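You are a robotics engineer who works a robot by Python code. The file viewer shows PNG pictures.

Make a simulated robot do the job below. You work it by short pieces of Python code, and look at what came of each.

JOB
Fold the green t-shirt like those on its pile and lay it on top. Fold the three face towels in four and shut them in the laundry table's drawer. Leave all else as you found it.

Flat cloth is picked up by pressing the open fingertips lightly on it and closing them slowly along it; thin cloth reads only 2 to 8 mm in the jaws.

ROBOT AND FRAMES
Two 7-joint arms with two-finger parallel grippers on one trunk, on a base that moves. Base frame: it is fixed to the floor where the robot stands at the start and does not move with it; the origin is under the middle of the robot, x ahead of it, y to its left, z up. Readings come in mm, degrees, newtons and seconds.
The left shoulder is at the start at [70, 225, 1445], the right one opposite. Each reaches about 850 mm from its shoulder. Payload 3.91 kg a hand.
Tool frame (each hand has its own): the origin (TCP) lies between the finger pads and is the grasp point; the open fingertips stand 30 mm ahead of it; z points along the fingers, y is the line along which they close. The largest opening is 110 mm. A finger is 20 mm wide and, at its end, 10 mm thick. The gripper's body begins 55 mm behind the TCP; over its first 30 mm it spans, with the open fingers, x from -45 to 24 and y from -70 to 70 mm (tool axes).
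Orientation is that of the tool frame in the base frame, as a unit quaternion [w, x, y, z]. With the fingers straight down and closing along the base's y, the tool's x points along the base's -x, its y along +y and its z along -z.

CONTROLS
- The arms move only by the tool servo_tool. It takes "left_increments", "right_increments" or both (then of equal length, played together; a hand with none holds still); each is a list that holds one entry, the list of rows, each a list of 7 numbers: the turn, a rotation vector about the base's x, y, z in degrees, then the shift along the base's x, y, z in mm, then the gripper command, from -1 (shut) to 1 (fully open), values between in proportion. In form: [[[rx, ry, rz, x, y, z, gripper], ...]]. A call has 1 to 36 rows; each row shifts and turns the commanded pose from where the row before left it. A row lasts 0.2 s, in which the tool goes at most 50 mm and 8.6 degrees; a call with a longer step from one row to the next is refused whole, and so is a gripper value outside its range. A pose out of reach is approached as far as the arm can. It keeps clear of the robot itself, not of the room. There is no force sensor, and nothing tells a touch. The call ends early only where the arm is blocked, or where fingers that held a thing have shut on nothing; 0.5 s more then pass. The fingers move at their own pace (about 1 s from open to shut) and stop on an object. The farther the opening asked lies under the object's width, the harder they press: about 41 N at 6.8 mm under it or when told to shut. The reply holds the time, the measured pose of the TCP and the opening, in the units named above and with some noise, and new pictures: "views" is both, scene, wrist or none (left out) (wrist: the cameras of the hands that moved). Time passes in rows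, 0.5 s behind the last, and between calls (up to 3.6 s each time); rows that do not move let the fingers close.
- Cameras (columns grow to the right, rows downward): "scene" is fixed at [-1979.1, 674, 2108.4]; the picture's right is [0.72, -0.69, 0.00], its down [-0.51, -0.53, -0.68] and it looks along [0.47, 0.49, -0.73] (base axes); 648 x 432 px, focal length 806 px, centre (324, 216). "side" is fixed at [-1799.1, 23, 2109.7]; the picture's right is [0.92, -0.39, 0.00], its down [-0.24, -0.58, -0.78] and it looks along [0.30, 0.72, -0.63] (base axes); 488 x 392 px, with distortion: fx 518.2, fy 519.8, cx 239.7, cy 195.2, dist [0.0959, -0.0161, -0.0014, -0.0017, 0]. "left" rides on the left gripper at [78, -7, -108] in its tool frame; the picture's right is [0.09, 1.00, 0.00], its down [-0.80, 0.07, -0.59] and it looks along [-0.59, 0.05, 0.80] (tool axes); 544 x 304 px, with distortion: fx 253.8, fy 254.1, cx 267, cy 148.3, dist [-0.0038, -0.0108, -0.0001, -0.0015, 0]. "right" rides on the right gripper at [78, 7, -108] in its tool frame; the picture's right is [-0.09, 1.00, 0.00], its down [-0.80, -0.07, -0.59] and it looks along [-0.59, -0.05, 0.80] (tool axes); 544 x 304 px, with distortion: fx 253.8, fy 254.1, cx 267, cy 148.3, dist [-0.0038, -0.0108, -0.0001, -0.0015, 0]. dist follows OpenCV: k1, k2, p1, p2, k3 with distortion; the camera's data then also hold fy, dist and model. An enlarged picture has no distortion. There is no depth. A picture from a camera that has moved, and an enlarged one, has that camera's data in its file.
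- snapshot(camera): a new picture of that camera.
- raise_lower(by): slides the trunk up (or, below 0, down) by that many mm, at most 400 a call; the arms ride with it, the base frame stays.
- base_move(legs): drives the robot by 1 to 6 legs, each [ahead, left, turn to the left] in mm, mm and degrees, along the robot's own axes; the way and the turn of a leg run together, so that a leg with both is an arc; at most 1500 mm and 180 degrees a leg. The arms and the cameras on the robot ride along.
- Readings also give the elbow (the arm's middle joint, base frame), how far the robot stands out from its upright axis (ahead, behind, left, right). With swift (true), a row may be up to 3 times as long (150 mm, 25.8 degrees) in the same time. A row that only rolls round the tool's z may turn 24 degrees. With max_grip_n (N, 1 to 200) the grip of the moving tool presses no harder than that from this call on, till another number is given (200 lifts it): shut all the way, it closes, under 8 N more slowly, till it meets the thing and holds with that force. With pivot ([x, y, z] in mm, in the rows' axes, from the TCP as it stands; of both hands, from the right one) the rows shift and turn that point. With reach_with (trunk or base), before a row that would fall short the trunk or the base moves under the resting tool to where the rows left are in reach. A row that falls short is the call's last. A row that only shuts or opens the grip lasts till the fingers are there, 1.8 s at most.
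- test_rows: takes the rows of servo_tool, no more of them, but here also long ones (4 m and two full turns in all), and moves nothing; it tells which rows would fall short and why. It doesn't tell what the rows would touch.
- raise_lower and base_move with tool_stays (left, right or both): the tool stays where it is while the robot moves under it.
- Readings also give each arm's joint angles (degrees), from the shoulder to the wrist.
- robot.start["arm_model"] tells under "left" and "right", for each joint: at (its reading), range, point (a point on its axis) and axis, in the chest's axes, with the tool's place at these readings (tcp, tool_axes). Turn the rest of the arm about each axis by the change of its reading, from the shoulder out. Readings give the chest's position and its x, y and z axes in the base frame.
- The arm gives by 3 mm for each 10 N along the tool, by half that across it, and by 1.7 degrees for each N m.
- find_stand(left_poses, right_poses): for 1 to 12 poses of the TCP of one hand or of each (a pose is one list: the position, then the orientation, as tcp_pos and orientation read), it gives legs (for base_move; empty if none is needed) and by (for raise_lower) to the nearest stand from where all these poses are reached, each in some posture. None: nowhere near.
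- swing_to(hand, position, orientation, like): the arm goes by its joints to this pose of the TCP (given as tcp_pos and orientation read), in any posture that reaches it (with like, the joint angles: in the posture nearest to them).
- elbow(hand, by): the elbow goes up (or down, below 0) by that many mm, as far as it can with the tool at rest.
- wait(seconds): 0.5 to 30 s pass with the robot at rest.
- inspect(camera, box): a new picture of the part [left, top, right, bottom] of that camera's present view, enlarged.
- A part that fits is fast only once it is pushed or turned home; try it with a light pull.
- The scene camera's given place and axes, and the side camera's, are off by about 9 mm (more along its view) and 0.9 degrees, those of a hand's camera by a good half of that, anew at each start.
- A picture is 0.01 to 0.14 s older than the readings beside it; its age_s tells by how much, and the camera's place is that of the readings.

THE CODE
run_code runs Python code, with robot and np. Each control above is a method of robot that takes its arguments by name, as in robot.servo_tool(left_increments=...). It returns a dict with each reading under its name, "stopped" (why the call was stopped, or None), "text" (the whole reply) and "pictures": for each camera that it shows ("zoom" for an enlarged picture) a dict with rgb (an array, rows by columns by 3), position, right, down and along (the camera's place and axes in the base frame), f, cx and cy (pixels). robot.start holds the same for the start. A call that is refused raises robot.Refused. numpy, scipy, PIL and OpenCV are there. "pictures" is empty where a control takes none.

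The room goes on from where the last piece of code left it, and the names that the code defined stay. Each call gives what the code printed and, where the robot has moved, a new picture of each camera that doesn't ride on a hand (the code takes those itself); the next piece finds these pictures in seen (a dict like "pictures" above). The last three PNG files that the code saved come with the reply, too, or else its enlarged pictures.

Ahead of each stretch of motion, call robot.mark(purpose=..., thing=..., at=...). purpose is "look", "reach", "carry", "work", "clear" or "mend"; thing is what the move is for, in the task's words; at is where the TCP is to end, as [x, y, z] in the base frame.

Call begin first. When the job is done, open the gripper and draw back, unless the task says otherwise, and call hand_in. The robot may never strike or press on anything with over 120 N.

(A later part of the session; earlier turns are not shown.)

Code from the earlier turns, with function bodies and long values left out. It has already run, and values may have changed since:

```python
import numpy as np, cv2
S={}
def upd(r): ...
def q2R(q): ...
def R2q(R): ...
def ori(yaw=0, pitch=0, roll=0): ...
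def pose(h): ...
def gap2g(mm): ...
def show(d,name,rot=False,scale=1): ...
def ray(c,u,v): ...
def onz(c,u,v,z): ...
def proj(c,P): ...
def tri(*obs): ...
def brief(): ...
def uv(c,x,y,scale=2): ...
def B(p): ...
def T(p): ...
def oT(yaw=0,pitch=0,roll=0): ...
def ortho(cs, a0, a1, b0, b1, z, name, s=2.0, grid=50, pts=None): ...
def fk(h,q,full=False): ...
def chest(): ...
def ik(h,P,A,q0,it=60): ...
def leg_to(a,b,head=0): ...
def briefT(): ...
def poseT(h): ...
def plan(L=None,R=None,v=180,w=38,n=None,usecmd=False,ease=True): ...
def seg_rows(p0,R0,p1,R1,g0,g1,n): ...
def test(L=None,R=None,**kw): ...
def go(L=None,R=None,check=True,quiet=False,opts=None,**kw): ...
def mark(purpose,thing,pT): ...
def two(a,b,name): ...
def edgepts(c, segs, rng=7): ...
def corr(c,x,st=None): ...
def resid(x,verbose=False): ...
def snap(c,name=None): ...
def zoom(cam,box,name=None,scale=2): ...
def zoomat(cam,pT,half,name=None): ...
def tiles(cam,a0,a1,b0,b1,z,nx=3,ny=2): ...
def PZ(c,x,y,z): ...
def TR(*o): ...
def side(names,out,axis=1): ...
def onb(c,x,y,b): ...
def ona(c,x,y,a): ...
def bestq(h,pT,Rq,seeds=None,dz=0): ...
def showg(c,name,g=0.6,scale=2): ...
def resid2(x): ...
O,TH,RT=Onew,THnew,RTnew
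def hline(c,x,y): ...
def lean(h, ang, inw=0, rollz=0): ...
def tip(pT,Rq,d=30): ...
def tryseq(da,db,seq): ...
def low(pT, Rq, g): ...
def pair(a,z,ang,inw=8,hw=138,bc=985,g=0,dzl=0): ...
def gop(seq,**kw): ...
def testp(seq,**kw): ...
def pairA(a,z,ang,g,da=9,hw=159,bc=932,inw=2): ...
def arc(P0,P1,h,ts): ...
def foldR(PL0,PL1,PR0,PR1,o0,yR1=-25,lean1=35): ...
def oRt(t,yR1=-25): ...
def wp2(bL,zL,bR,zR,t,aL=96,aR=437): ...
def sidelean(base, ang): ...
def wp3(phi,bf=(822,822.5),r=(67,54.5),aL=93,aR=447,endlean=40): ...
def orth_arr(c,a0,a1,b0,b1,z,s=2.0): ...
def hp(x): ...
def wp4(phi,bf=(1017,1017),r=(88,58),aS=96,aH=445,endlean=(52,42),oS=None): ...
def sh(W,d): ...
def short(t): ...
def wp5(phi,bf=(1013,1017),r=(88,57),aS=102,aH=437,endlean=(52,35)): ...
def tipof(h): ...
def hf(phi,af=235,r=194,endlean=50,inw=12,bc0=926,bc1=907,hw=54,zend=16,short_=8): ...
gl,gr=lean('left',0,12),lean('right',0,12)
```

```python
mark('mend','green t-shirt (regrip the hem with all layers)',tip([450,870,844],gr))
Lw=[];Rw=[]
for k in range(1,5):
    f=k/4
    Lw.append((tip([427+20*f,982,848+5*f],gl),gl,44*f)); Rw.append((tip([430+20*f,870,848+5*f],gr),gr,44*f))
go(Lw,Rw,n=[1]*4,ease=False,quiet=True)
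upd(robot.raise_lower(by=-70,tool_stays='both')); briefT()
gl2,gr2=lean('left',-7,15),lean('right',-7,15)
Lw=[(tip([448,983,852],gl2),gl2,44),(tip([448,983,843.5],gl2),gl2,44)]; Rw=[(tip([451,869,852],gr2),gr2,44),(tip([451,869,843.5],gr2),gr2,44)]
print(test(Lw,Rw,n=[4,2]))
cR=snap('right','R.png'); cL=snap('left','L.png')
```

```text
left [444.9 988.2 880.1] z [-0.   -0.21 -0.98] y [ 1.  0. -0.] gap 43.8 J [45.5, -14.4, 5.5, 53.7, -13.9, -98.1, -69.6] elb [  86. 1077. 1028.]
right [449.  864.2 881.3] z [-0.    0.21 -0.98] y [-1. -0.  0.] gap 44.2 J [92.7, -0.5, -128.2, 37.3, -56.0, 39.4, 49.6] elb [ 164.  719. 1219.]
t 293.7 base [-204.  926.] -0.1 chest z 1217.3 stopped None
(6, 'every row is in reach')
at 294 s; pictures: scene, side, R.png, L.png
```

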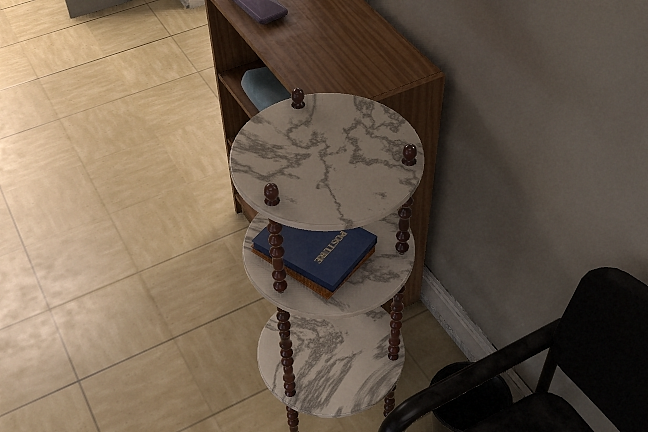

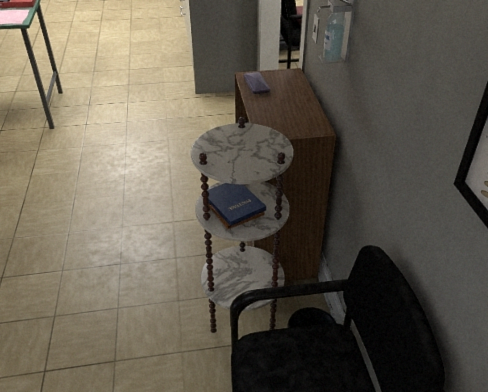

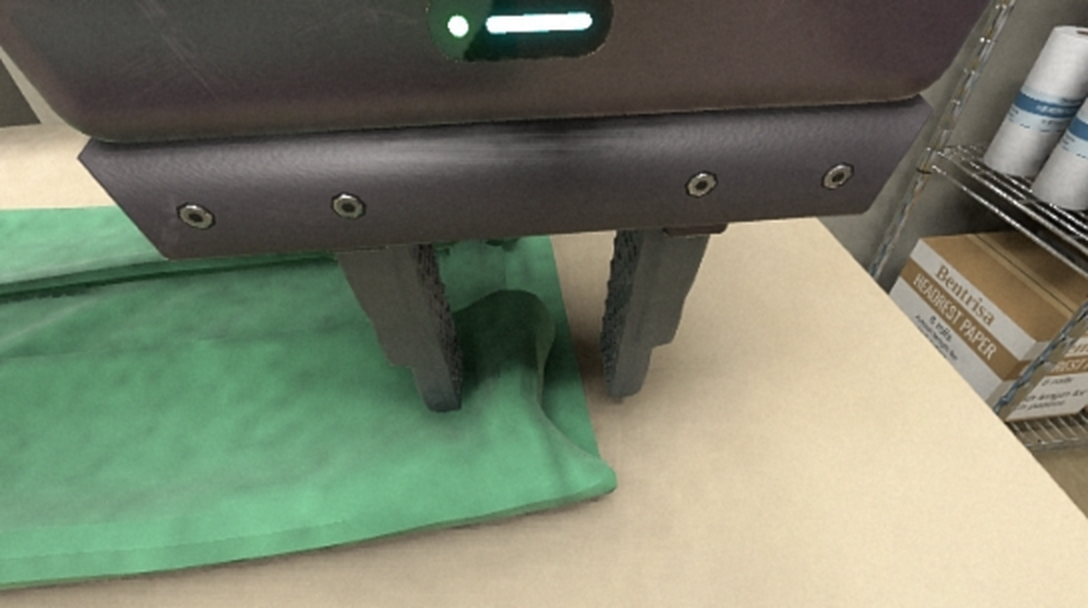

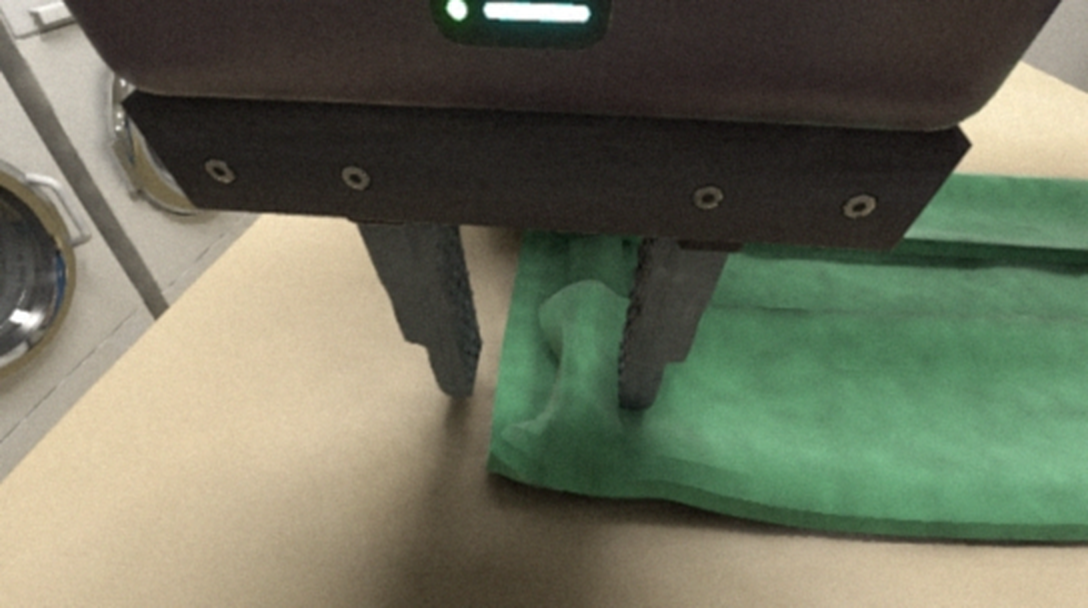

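```python
go(Lw,Rw,n=[3,2],quiet=True); print(tipof('left'),tipof('right'))
def closing(fs,z0=843.5,z1=842):
    Lw=[];Rw=[]
    for f in fs:
        z=z0+(z1-z0)*f
        Lw.append((tip([448-19.5*f,983,z],gl2),gl2,44*(1-f))); Rw.append((tip([451-19.5*f,869,z],gr2),gr2,44*(1-f)))
    return Lw,Rw
go(*closing([1/7,2/7,3/7,4/7]),n=[1]*4,usecmd=True,ease=False); print(tipof('left'),tipof('right'))
c1=zoomat('right',[440,868,848],45,'z1.png'); c2=zoomat('left',[440,985,848],45,'z2.png')
```

```text
NOT RUN 5 right hand would fall short: row 5 (row 5: joint 3 at its end (1 is at the shoulder); short by 5.0 mm and 0.0 degrees; another posture of the arm reaches the last pose; with reach_with the robot looks for a place from which the rows are in reach)
Traceback (most recent call last):
  File "code145", line 1, in <module>
    go(Lw,Rw,n=[3,2],quiet=True); print(tipof('left'),tipof('right'))
    ~~^^^^^^^^^^^^^^^^^^^^^^^^^^
RuntimeError: out of reach
at 294 s; pictures: scene, side
```

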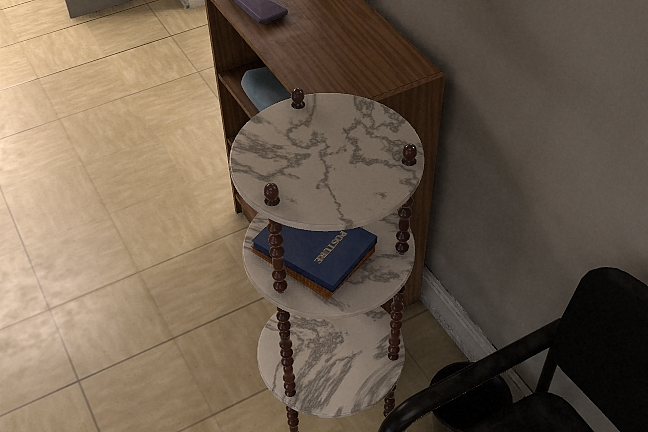

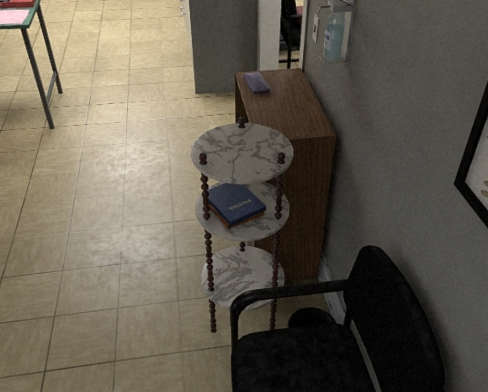

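```python
gl2,gr2=lean('left',-7,15),lean('right',-6.5,19)
Lw=[(tip([448,983,852],gl2),gl2,44),(tip([448,983,843.5],gl2),gl2,44)]; Rw=[(tip([450,869,852],gr2),gr2,44),(tip([450,869,844],gr2),gr2,44)]
print(test(Lw,Rw,n=[4,2]))
go(Lw,Rw,n=[4,2],quiet=True); print(tipof('left'),tipof('right'))
def closing(fs,z0=843.5,z1=842):
    Lw=[];Rw=[]
    for f in fs:
        z=z0+(z1-z0)*f
        Lw.append((tip([448-19.5*f,983,z],gl2),gl2,44*(1-f))); Rw.append((tip([450-19.5*f,869,z+.5],gr2),gr2,44*(1-f)))
    return Lw,Rw
go(*closing([1/7,2/7,3/7,4/7]),n=[1]*4,usecmd=True,ease=False); print(tipof('left'),tipof('right'))
c1=zoomat('right',[440,868,848],45,'z1.png'); c2=zoomat('left',[440,985,848],45,'z2.png')
```

```text
(6, 'every row is in reach')
[448.88017152 983.10764534 846.33449822] [450.9798449  868.83554144 846.34529301]
left [442.2 991.5 875.3] z [-0.12 -0.26 -0.96] y [ 0.99  0.   -0.12] gap 18.5 J [50.6, -14.4, 11.3, 44.6, -13.2, -100.0, -71.1] elb [ 102. 1079. 1048.]
right [443.3 858.8 874.7] z [-0.1   0.33 -0.94] y [-0.99  0.    0.11] gap 19.2 J [88.7, -2.0, -131.5, 27.8, -54.4, 53.4, 47.4] elb [ 163.  726. 1198.]
t 296.8 base [-204.  926.] -0.1 chest z 1217.8 stopped None
[438.72009419 983.69969267 846.53713195] [440.25053371 868.70669557 846.5445658 ]
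at 297 s; pictures: scene, side, z1.png, z2.png
```

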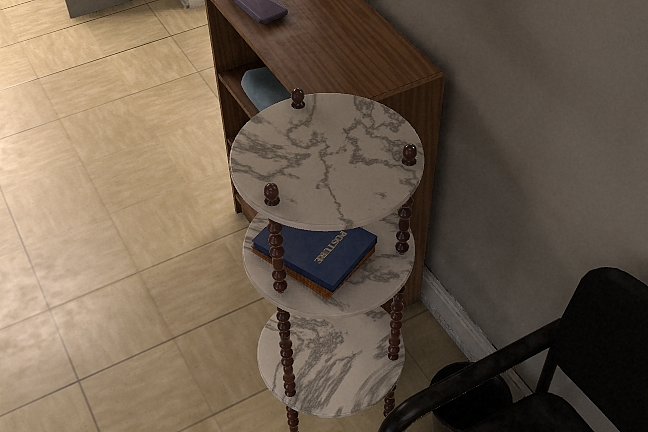

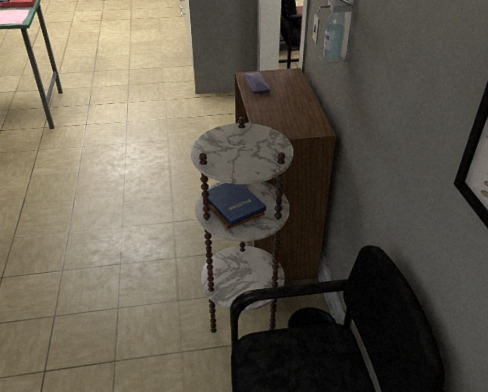

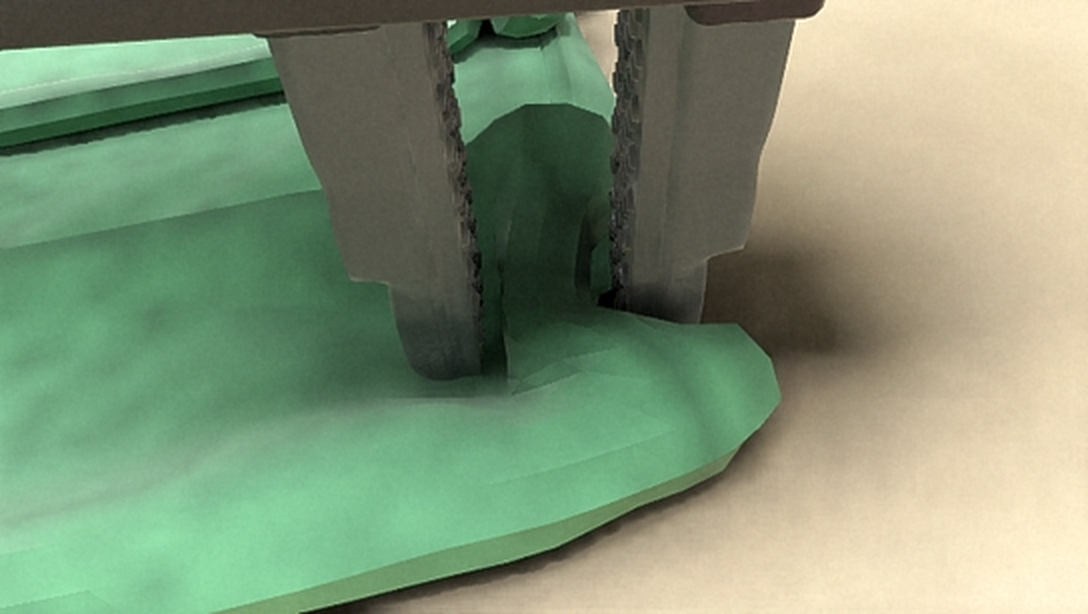

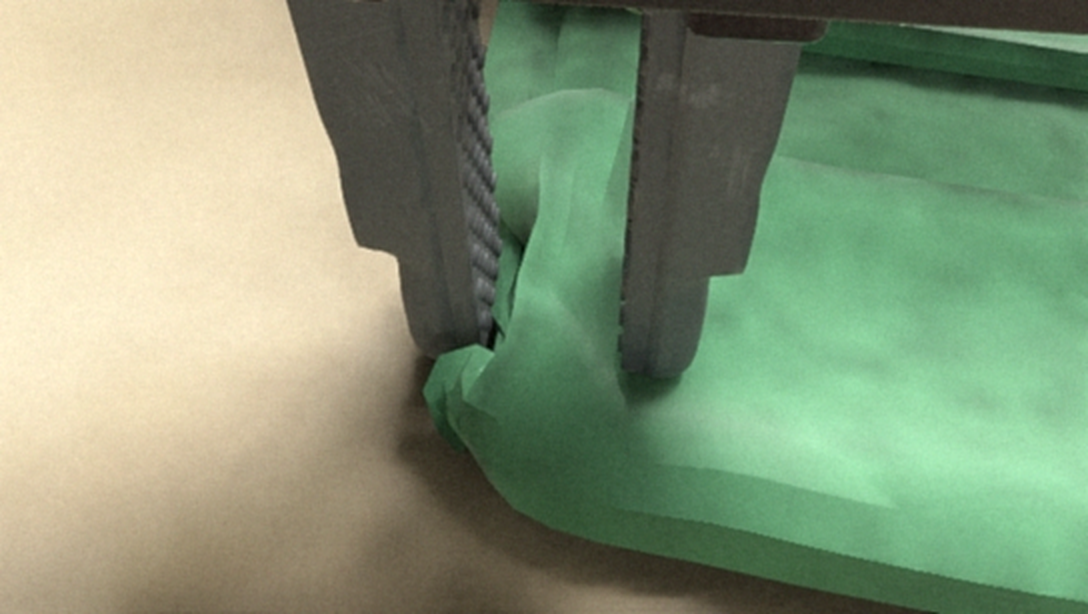

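```python
go(*closing([5/7,6/7,1,1]),n=[1]*4,usecmd=True,ease=False); print(tipof('left'),tipof('right'))
c1=zoomat('right',[440,868,848],45,'z1.png'); c2=zoomat('left',[440,985,848],45,'z2.png')
def hf(phi,af=235,r=195,endlean=50,bc0=926,bc1=903,hw=58,zend=18,short_=8):
    ph=np.radians(phi); ln=-5+(endlean+5)*phi/180
    rr=r-short_*max(0,(phi-90)/90)
    a_=af+rr*np.cos(ph); z_=846+8*min(1,phi/90)+(zend-8)*max(0,(phi-90)/90)+r*np.sin(ph)
    bc=bc0+(bc1-bc0)*(1-np.cos(ph))/2
    ol,or_=lean('left',ln,15),lean('right',ln,15)
    return (tip([a_-1,bc+hw,z_],ol),ol,0),(tip([a_+1,bc-hw,z_],or_),or_,0)
s1=[hf(p) for p in range(14,71,14)]; s2=[hf(p) for p in [110,124,138,152,166,180]]
d=(-135,-12,0)
print(short(test([s[0] for s in s1]+sh([s[0] for s in s2],d),[s[1] for s in s1]+sh([s[1] for s in s2],d),v=160)))
print(s1[-1][0][0],s2[0][0][0])
```

```text
left [433.5 991.  875.8] z [-0.12 -0.26 -0.96] y [ 0.99 -0.   -0.12] gap 3.5 J [48.7, -15.0, 11.2, 47.8, -13.8, -101.6, -70.9] elb [  96. 1076. 1041.]
right [434.3 858.8 875.6] z [-0.1   0.33 -0.94] y [-0.99 -0.    0.11] gap 4.0 J [89.7, 1.1, -127.0, 33.0, -56.3, 48.7, 46.2] elb [ 165.  710. 1204.]
t 298.6 base [-204.  926.] -0.1 chest z 1217.9 stopped None
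[429.89718835 983.22954892 847.04743257] [431.20206301 868.80870502 847.47379235]
(22, [('left', '6, 7, 8, 9, 10, 20', 'the arm would meet the', '16.0'), ('right', '22', 'joint 3 at its end (1 ', '20.0')])
[ 292.51769184  984.197803   1063.26265368] [ 154.03774942  976.3313397  1064.9015857 ]
at 299 s; pictures: scene, side, z1.png, z2.png
```

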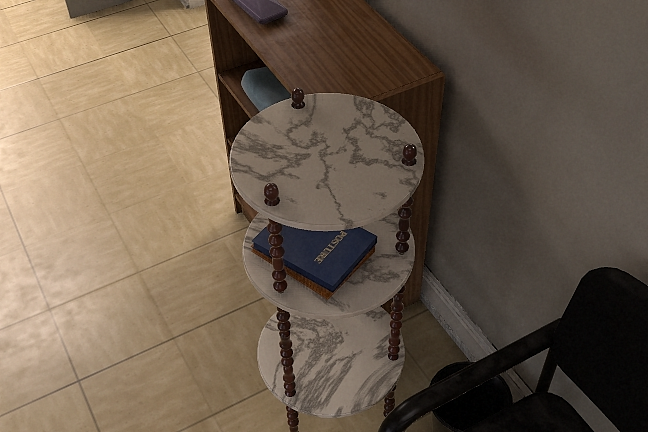

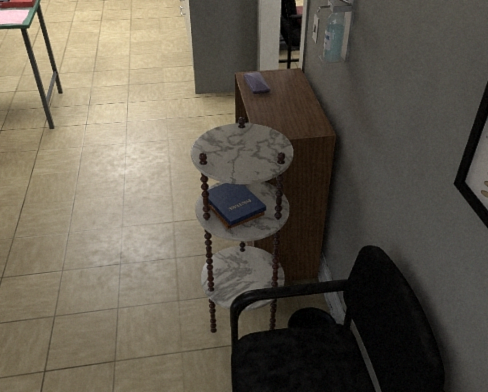

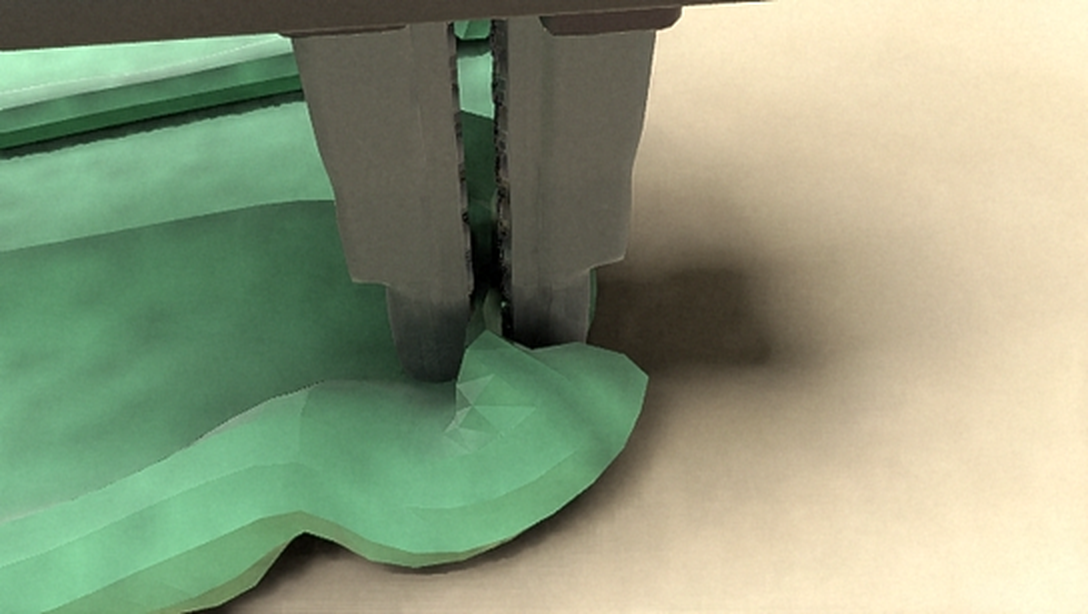

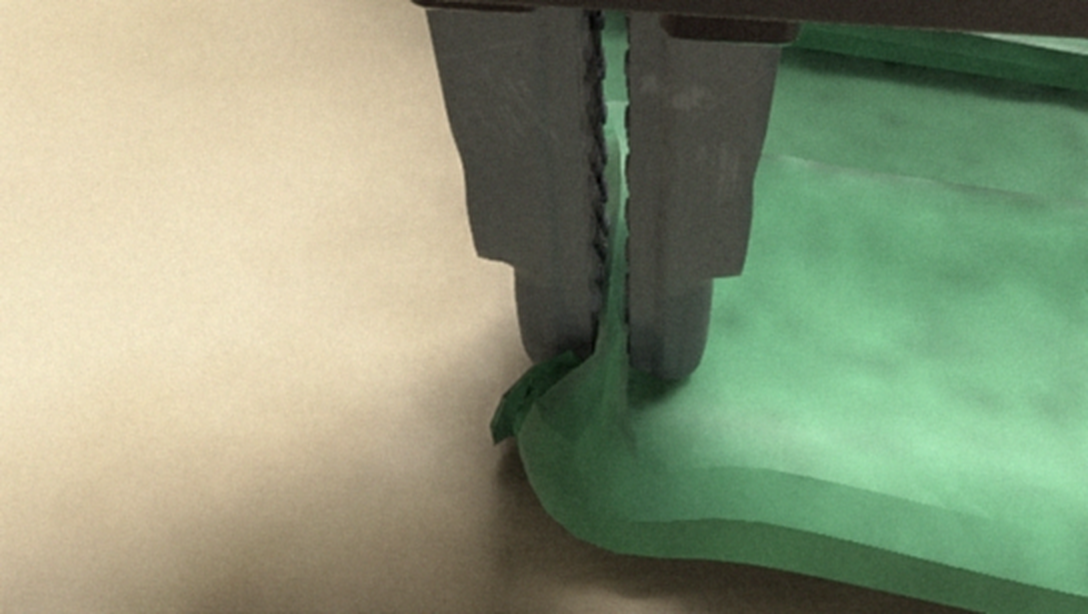

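```python
def hfz(phi,z):
    l,r_=hf(phi); zt=(l[0]+30*(RT.inv()*l[1]).apply([0,0,1]))[2]
    return (l[0]+[0,0,z-zt],l[1],0),(r_[0]+[0,0,z-zt],r_[1],0)
s0=[hf(8),hf(22),hfz(42,925),hfz(60,920)]
s1=[hf(70)]; s2=[hf(p) for p in [110,124,138,152,166,180]]
for up,back in [(100,135),(100,150)]:
    d1=(0,0,up); d2=(-back,-12,up)
    print(short(test([s[0] for s in s0]+sh([s[0] for s in s1],d1)+sh([s[0] for s in s2],d2),[s[1] for s in s0]+sh([s[1] for s in s1],d1)+sh([s[1] for s in s2],d2),v=140)))
```

```text
(21, 'every row is in reach')
(21, 'every row is in reach')
at 299 s; pictures: scene, side
```

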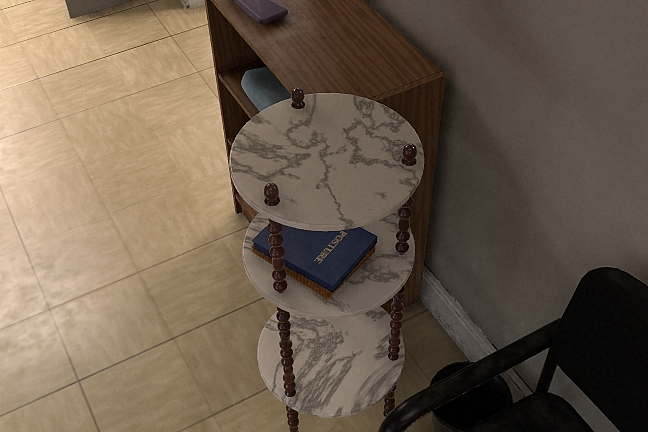

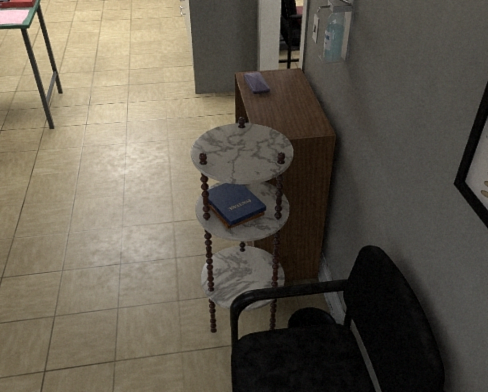

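```python
mark('work','green t-shirt (fold in half)',hf(180)[1][0])
gop(s0,v=130,usecmd=True,quiet=True)
upd(robot.raise_lower(by=100))
gop([hf(70)],v=130)
cR=snap('right','R.png'); cL=snap('left','L.png')
```

```text
left [ 292.8  985.  1064.2] z [ 0.27 -0.26 -0.93] y [0.96 0.   0.28] gap 3.5 J [15.3, -4.7, -22.2, 113.3, 27.3, -110.2, -93.5] elb [ -38. 1119. 1034.]
right [ 296.9  854.1 1063.7] z [ 0.28  0.26 -0.92] y [-0.96  0.   -0.29] gap 4.0 J [102.9, 38.4, -106.9, 110.0, -58.4, -4.1, 68.9] elb [ 106.  529. 1367.]
t 305.0 base [-204.  926.] -0.1 chest z 1317.0 stopped None
at 305 s; pictures: scene, side, R.png, L.png
```

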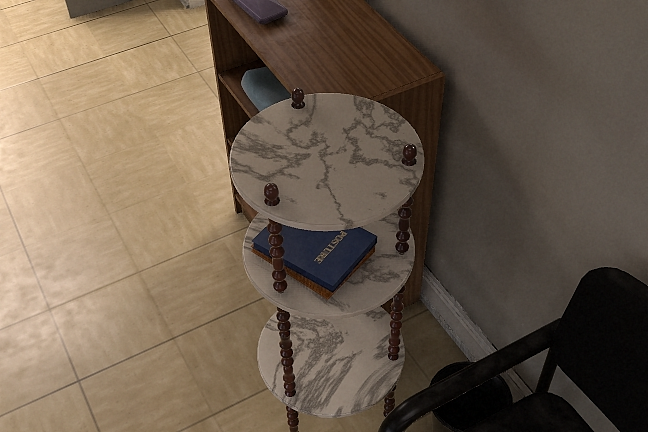

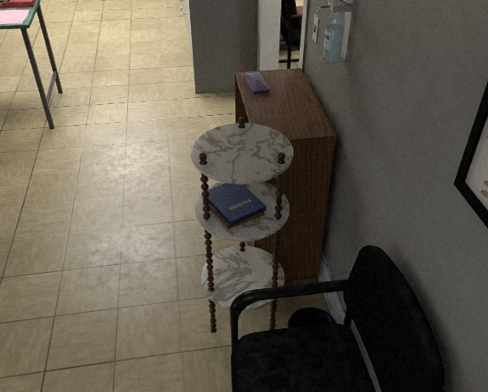

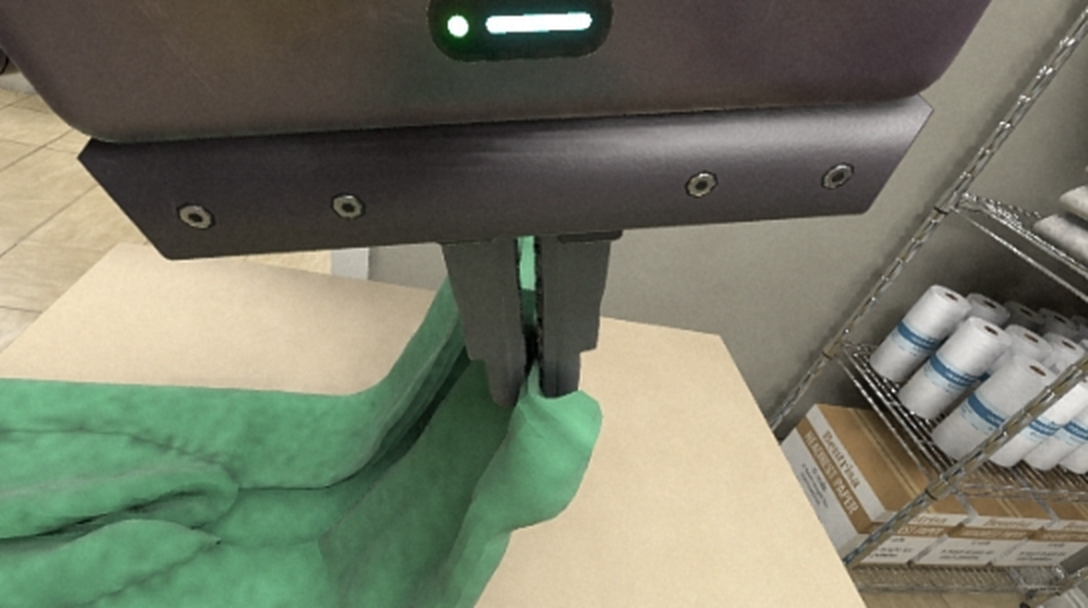

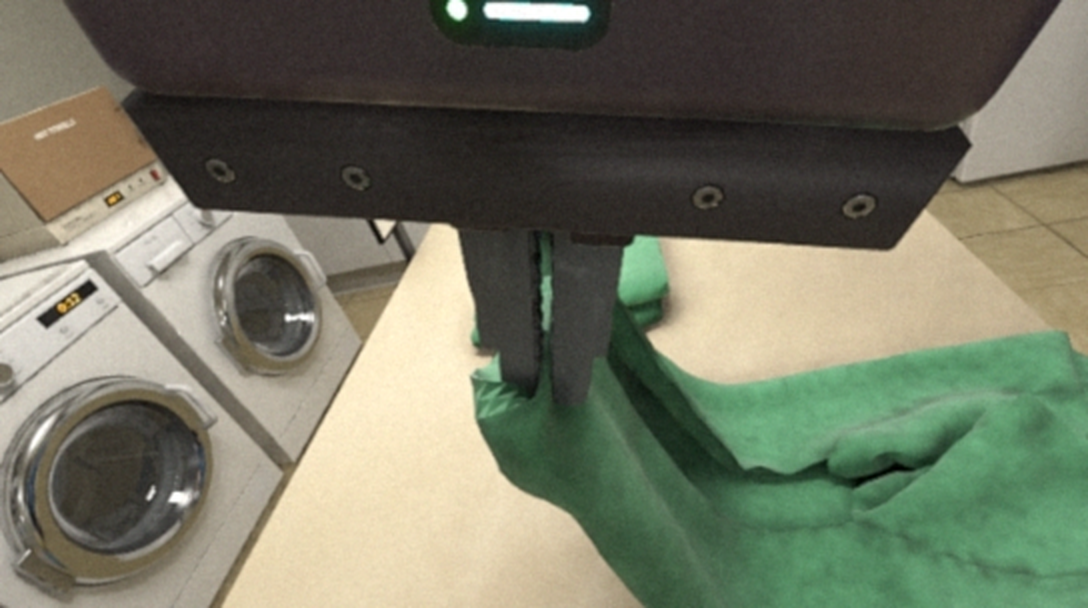

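```python
print(PZ(cL,1065,332,849),PZ(cL,720,385,849),PZ(cR,360,393,849))
upd(robot.base_move(legs=[leg_to(-339,915)])); briefT()
seq=[hf(p) for p in [124,138,152]]
gop(seq,v=130)
cR=snap('right','R.png'); cL=snap('left','L.png')
```

```text
[  7. 809. 849.] [232.6 818.3 849. ] [ 232.3 1013.2  849. ]
left [ 155.2  975.2 1064.5] z [ 0.28 -0.26 -0.93] y [0.96 0.   0.29] gap 3.5 J [15.3, -4.5, -22.4, 113.3, 27.3, -110.1, -93.3] elb [-175. 1108. 1034.]
right [ 159.4  844.4 1064.4] z [ 0.27  0.26 -0.93] y [-0.96 -0.   -0.28] gap 4.0 J [103.0, 38.2, -106.9, 110.0, -58.7, -4.1, 69.1] elb [ -28.  519. 1367.]
t 307.1 base [-339.  917.] 0.4 chest z 1317.1 stopped None
left [ 48.1 969.9 974.1] z [ 0.64 -0.26 -0.72] y [0.75 0.   0.66] gap 3.5 J [-26.5, 7.8, -32.3, 132.0, 24.9, -58.8, -93.5] elb [-391. 1168. 1042.]
right [ 50.2 838.7 974. ] z [ 0.64  0.26 -0.73] y [-0.75 -0.   -0.66] gap 3.8 J [89.6, 45.4, -129.8, 133.5, -15.8, -58.3, 44.3] elb [ -49.  487. 1303.]
t 309.3 base [-338.  917.] 0.4 chest z 1317.0 stopped None
at 310 s; pictures: scene, side, R.png, L.png
```

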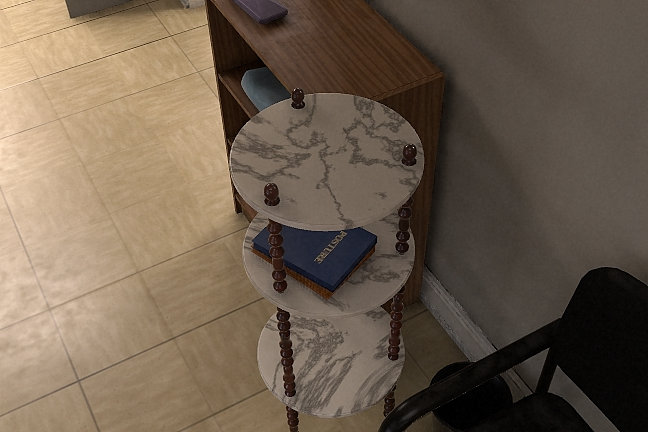

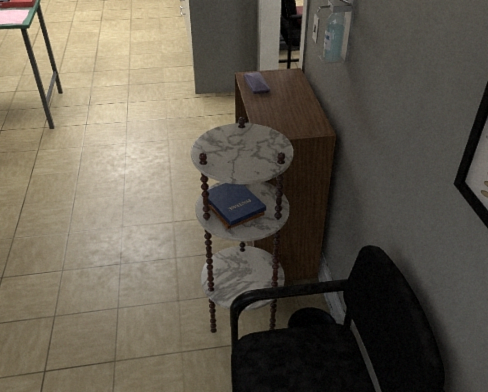

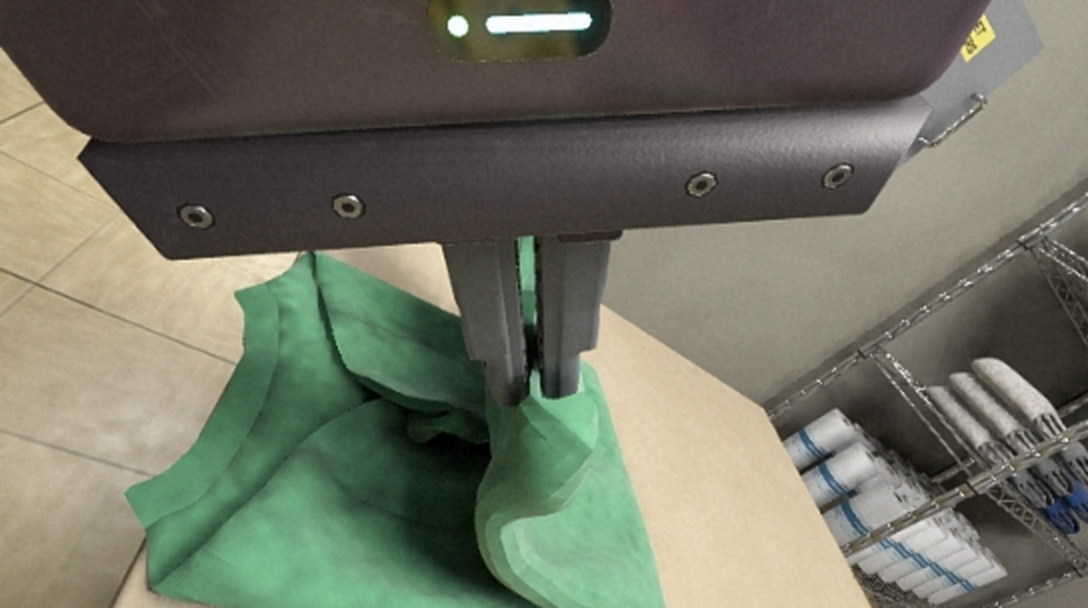

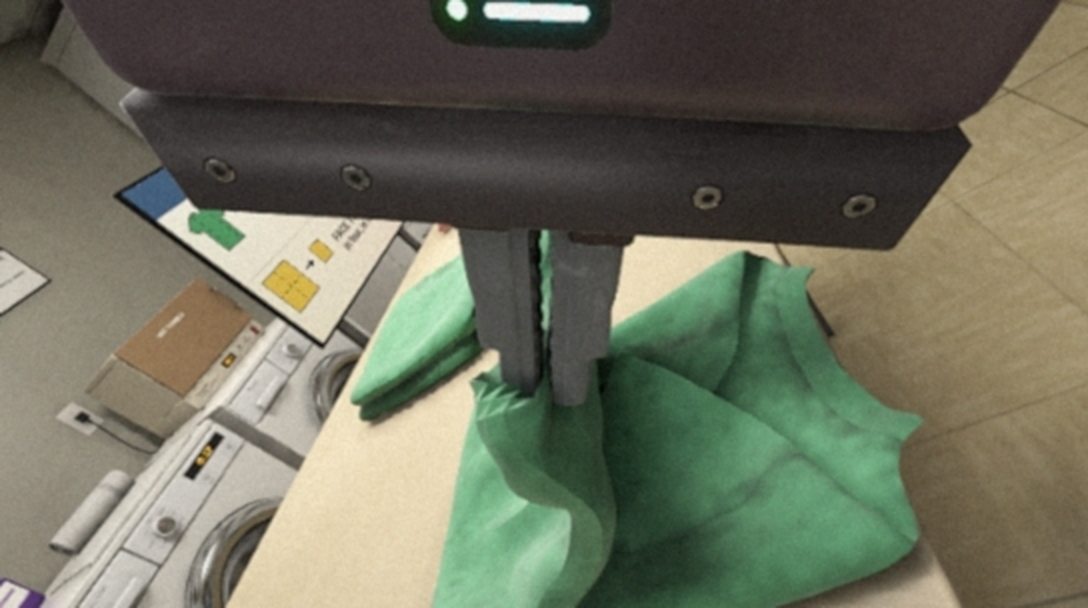

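```python
print('R shoulder',TR((cR,152,592),(cL,747,253)),'L shoulder',TR((cR,312,252),(cL,915,540)))
print('collar tips',TR((cR,125,493),(cL,812,268)),TR((cR,235,293),(cL,921,419)))
```

```text
R shoulder (array([ 10.8, 807.6, 848.6]), [4.1, 4.1]) L shoulder (array([  2.8, 988.1, 850. ]), [1.3, 1.3])
collar tips (array([-11.9, 837.3, 840.4]), [0.8, 0.8]) (array([-17.3, 943.1, 840.4]), [0.1, 0.1])
at 310 s; pictures: none, as the robot has not moved
```

```python
def hp_(a,z,ln=50,bc=901.5,hw=57,g=0,inw=15):
    ol,or_=lean('left',ln,inw),lean('right',ln,inw)
    return (tip([a-2,bc+hw,z],ol),ol,g),(tip([a+2,bc-hw,z],or_),or_,g)
seq=[hp_(52,905,46),hp_(43,870,50),hp_(42,858,50),hp_(42,852.5,50)]
gop(seq,v=80,usecmd=True); print(tipof('left'),tipof('right'))
cRa=snap('right','Ra.png'); cLa=snap('left','La.png')
gop([hp_(30,852.5,50)],v=30,usecmd=True); print(tipof('left'),tipof('right'))
cR=snap('right','R.png'); cL=snap('left','L.png')
side(['Ra.png','La.png'],'o1.png'); side(['R.png','L.png'],'o2.png'); side(['o1.png','o2.png'],'o3.png',0)
```

```text
left [ 17.8 966.6 873. ] z [ 0.74 -0.26 -0.62] y [ 0.64 -0.    0.77] gap 3.2 J [-34.8, 12.2, -31.1, 117.4, 17.3, -27.6, -85.0] elb [-427. 1192. 1065.]
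right [ 22.  837.2 872.8] z [ 0.75  0.26 -0.61] y [-0.64  0.   -0.77] gap 3.8 J [61.4, 34.8, -142.7, 115.2, 60.5, -55.9, -16.8] elb [ -56.  529. 1182.]
t 313.8 base [-338.  917.] 0.4 chest z 1316.8 stopped None
[ 40.10049674 958.76702688 854.51470844] [ 44.32842175 844.96342077 854.36178418]
left [  6.3 966.4 873. ] z [ 0.74 -0.26 -0.61] y [ 0.64 -0.    0.77] gap 3.2 J [-36.7, 12.9, -31.7, 118.2, 18.1, -26.2, -85.5] elb [-435. 1196. 1071.]
right [ 11.  836.8 872.7] z [ 0.75  0.26 -0.61] y [-0.64  0.   -0.77] gap 3.8 J [57.4, 35.7, -140.8, 115.5, 64.7, -54.6, -22.7] elb [ -68.  525. 1169.]
t 314.6 base [-338.  917.] 0.4 chest z 1317.2 stopped None
[ 28.65236173 958.59184749 854.56574154] [ 33.37853648 844.58406713 854.30939425]
at 315 s; pictures: scene, side, La.png, R.png, L.png
```

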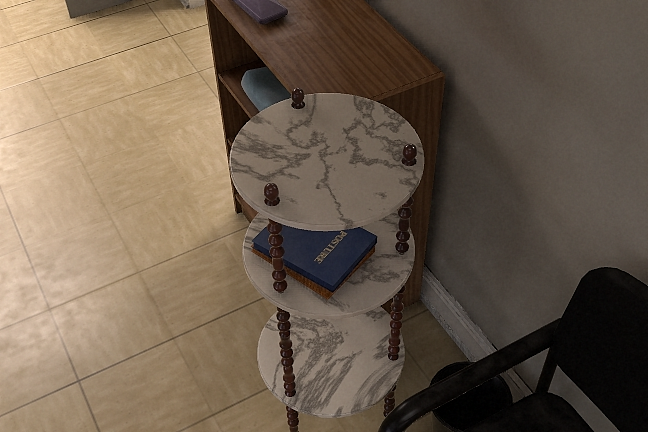

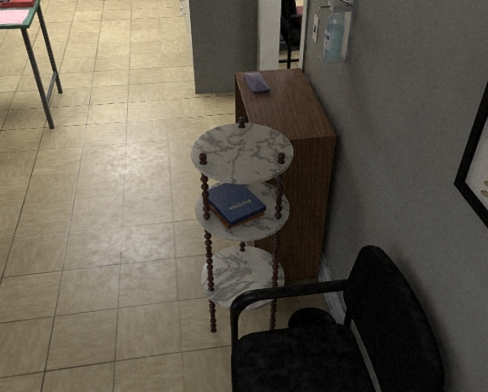

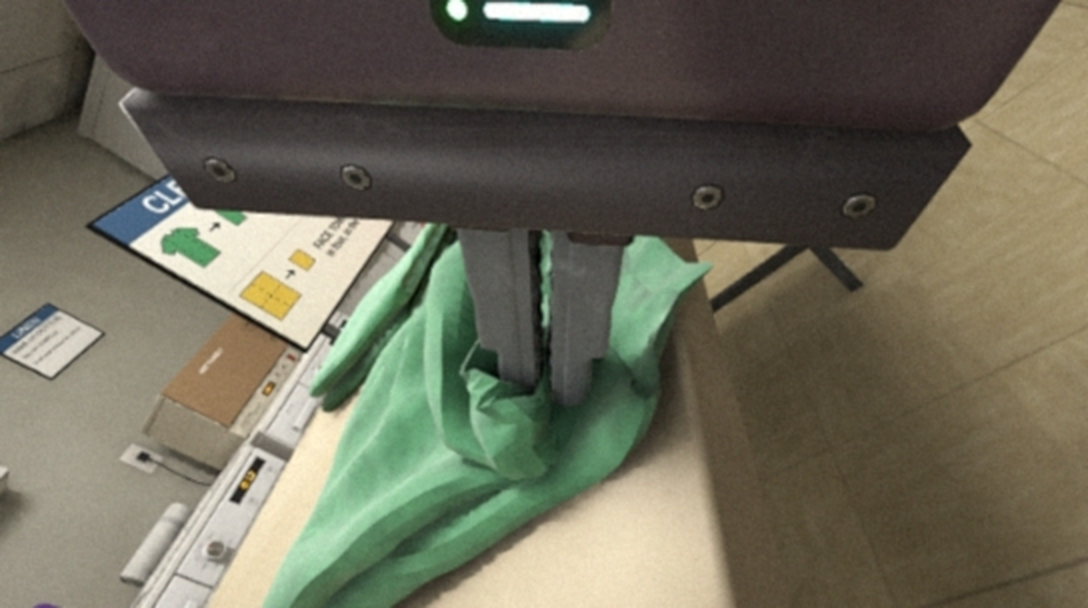

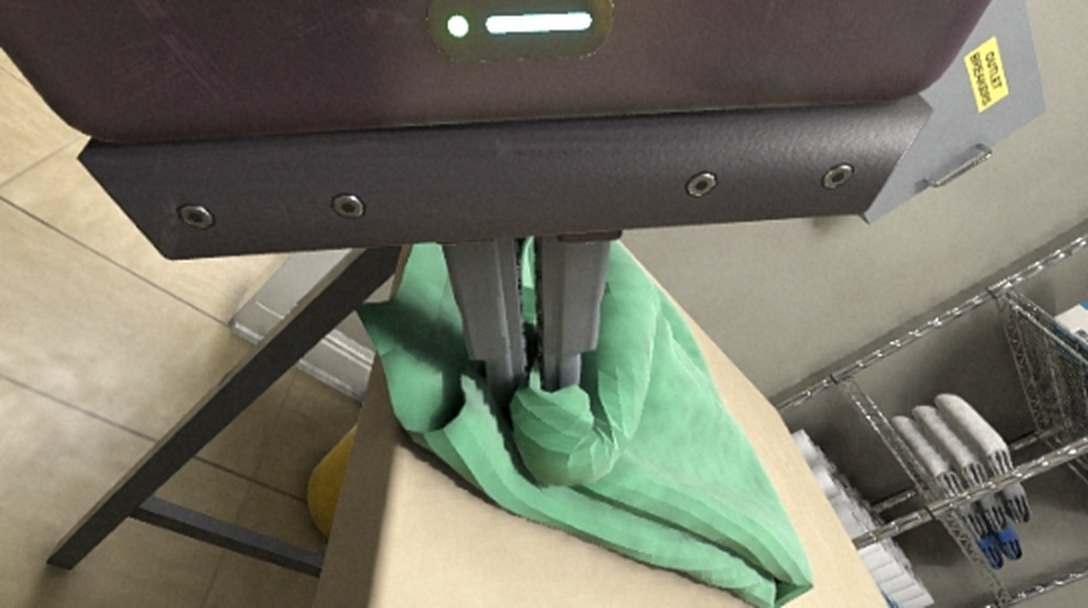

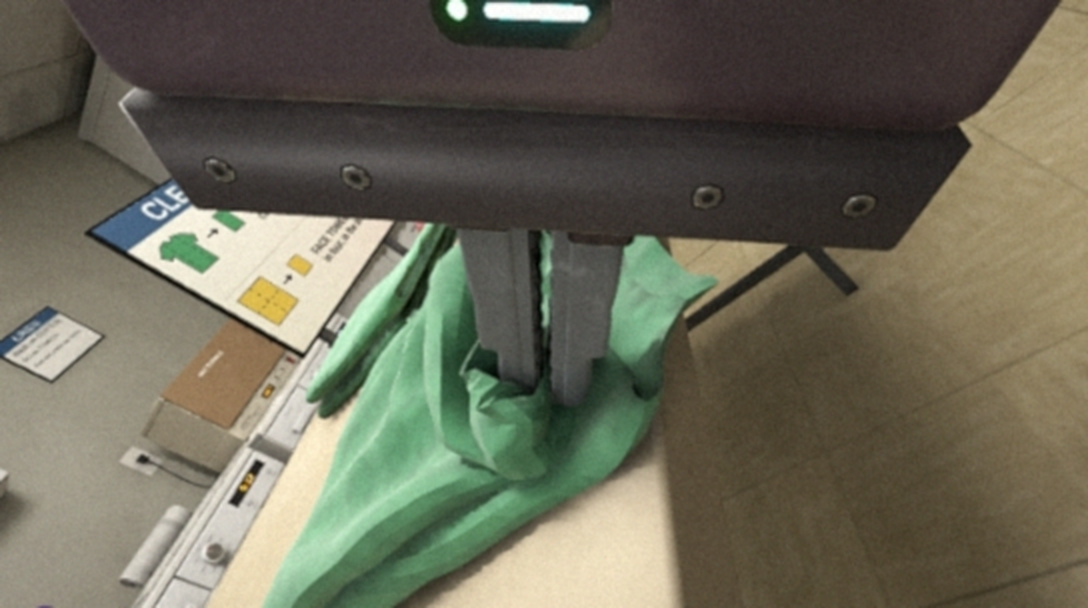

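```python
print(PZ(cR,810,590,858),PZ(cR,775,605,843), PZ(cR,402,428,848), PZ(cL,617,470,848))
c1=zoomat('right',[35,835,860],45,'z1.png'); c2=zoomat('left',[35,970,860],45,'z2.png')
```

```text
[233.9 828.4 858. ] [218.9 822.9 843. ] [ -7.  805.3 848. ] [   4.5 1001.4  848. ]
at 315 s; pictures: z1.png, z2.png
```

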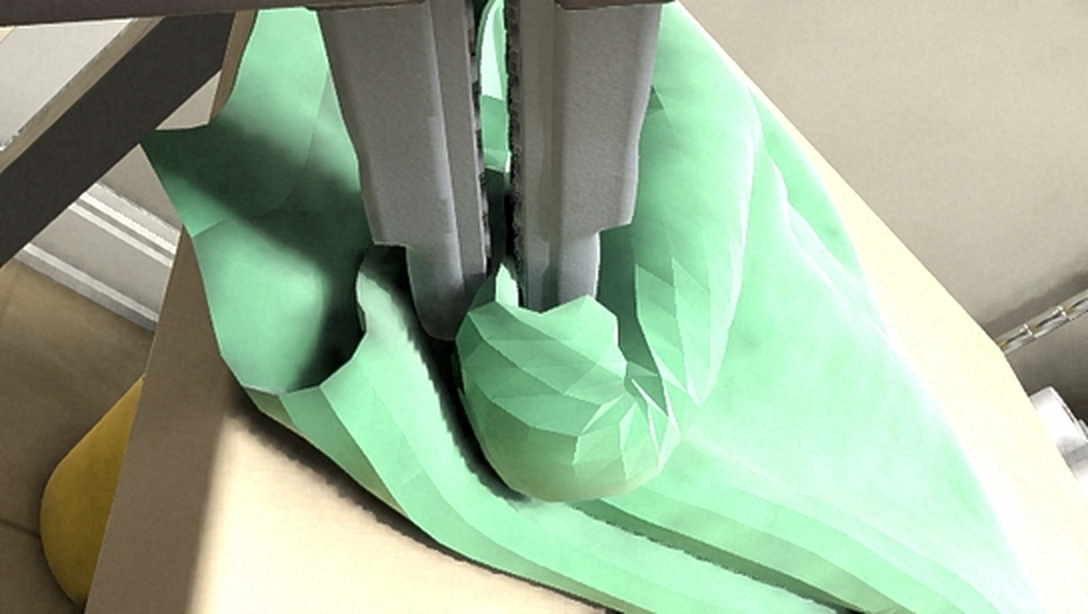

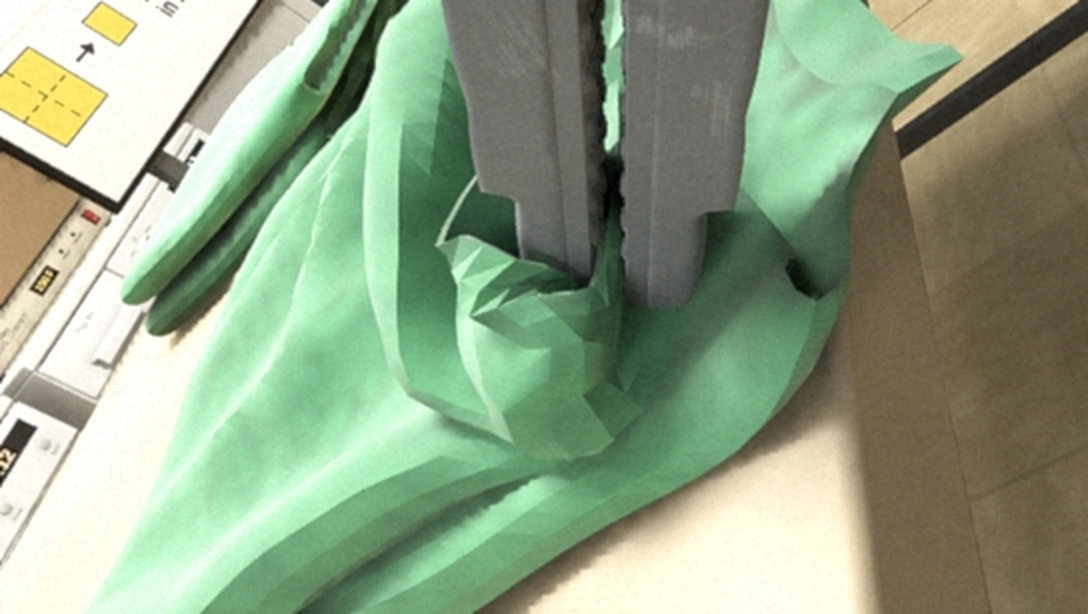

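```python
seq=[hp_(17,852.5,50),hp_(16,860,52),hp_(-1,860,55)]
rel=[hp_(-1,860,55,g=20),hp_(-45,872,60,g=20),hp_(-62,900,58,g=40)]
print(short(testp(seq+rel)))
```

```text
(7, 'every row is in reach')
at 315 s; pictures: scene, side
```

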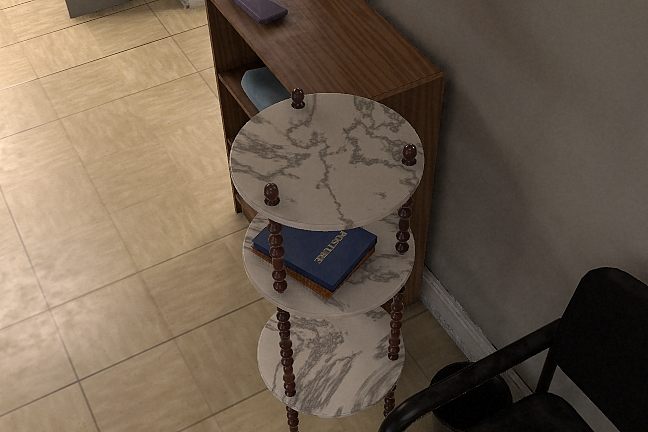

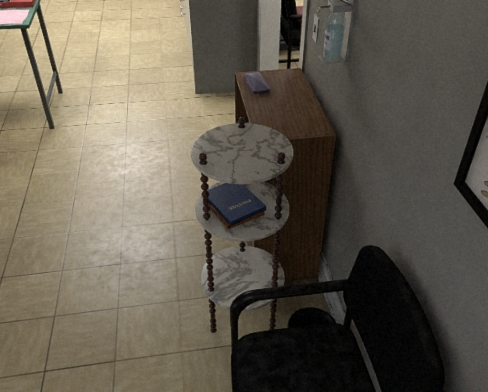

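```python
gop(seq,v=40,usecmd=True,quiet=True)
mark('clear','green t-shirt',rel[-1][1][0])
gop(rel[:1],n=[3],usecmd=True,quiet=True)
gop(rel[1:],v=90,usecmd=True)
cR=snap('right','R.png'); cL=snap('left','L.png')
```

```text
left [-88.2 966.3 915.1] z [ 0.82 -0.26 -0.51] y [ 0.53 -0.    0.85] gap 40.5 J [-54.1, 20.6, -39.6, 127.4, 28.8, -7.1, -93.4] elb [-495. 1232. 1137.]
right [-83.7 836.4 914.1] z [ 0.82  0.26 -0.51] y [-0.53  0.   -0.85] gap 39.8 J [11.6, 44.3, -111.3, 124.3, 82.2, -26.2, -68.5] elb [-232.  493. 1093.]
t 324.6 base [-338.  917.] 0.4 chest z 1317.0 stopped None
at 325 s; pictures: scene, side, R.png, L.png
```

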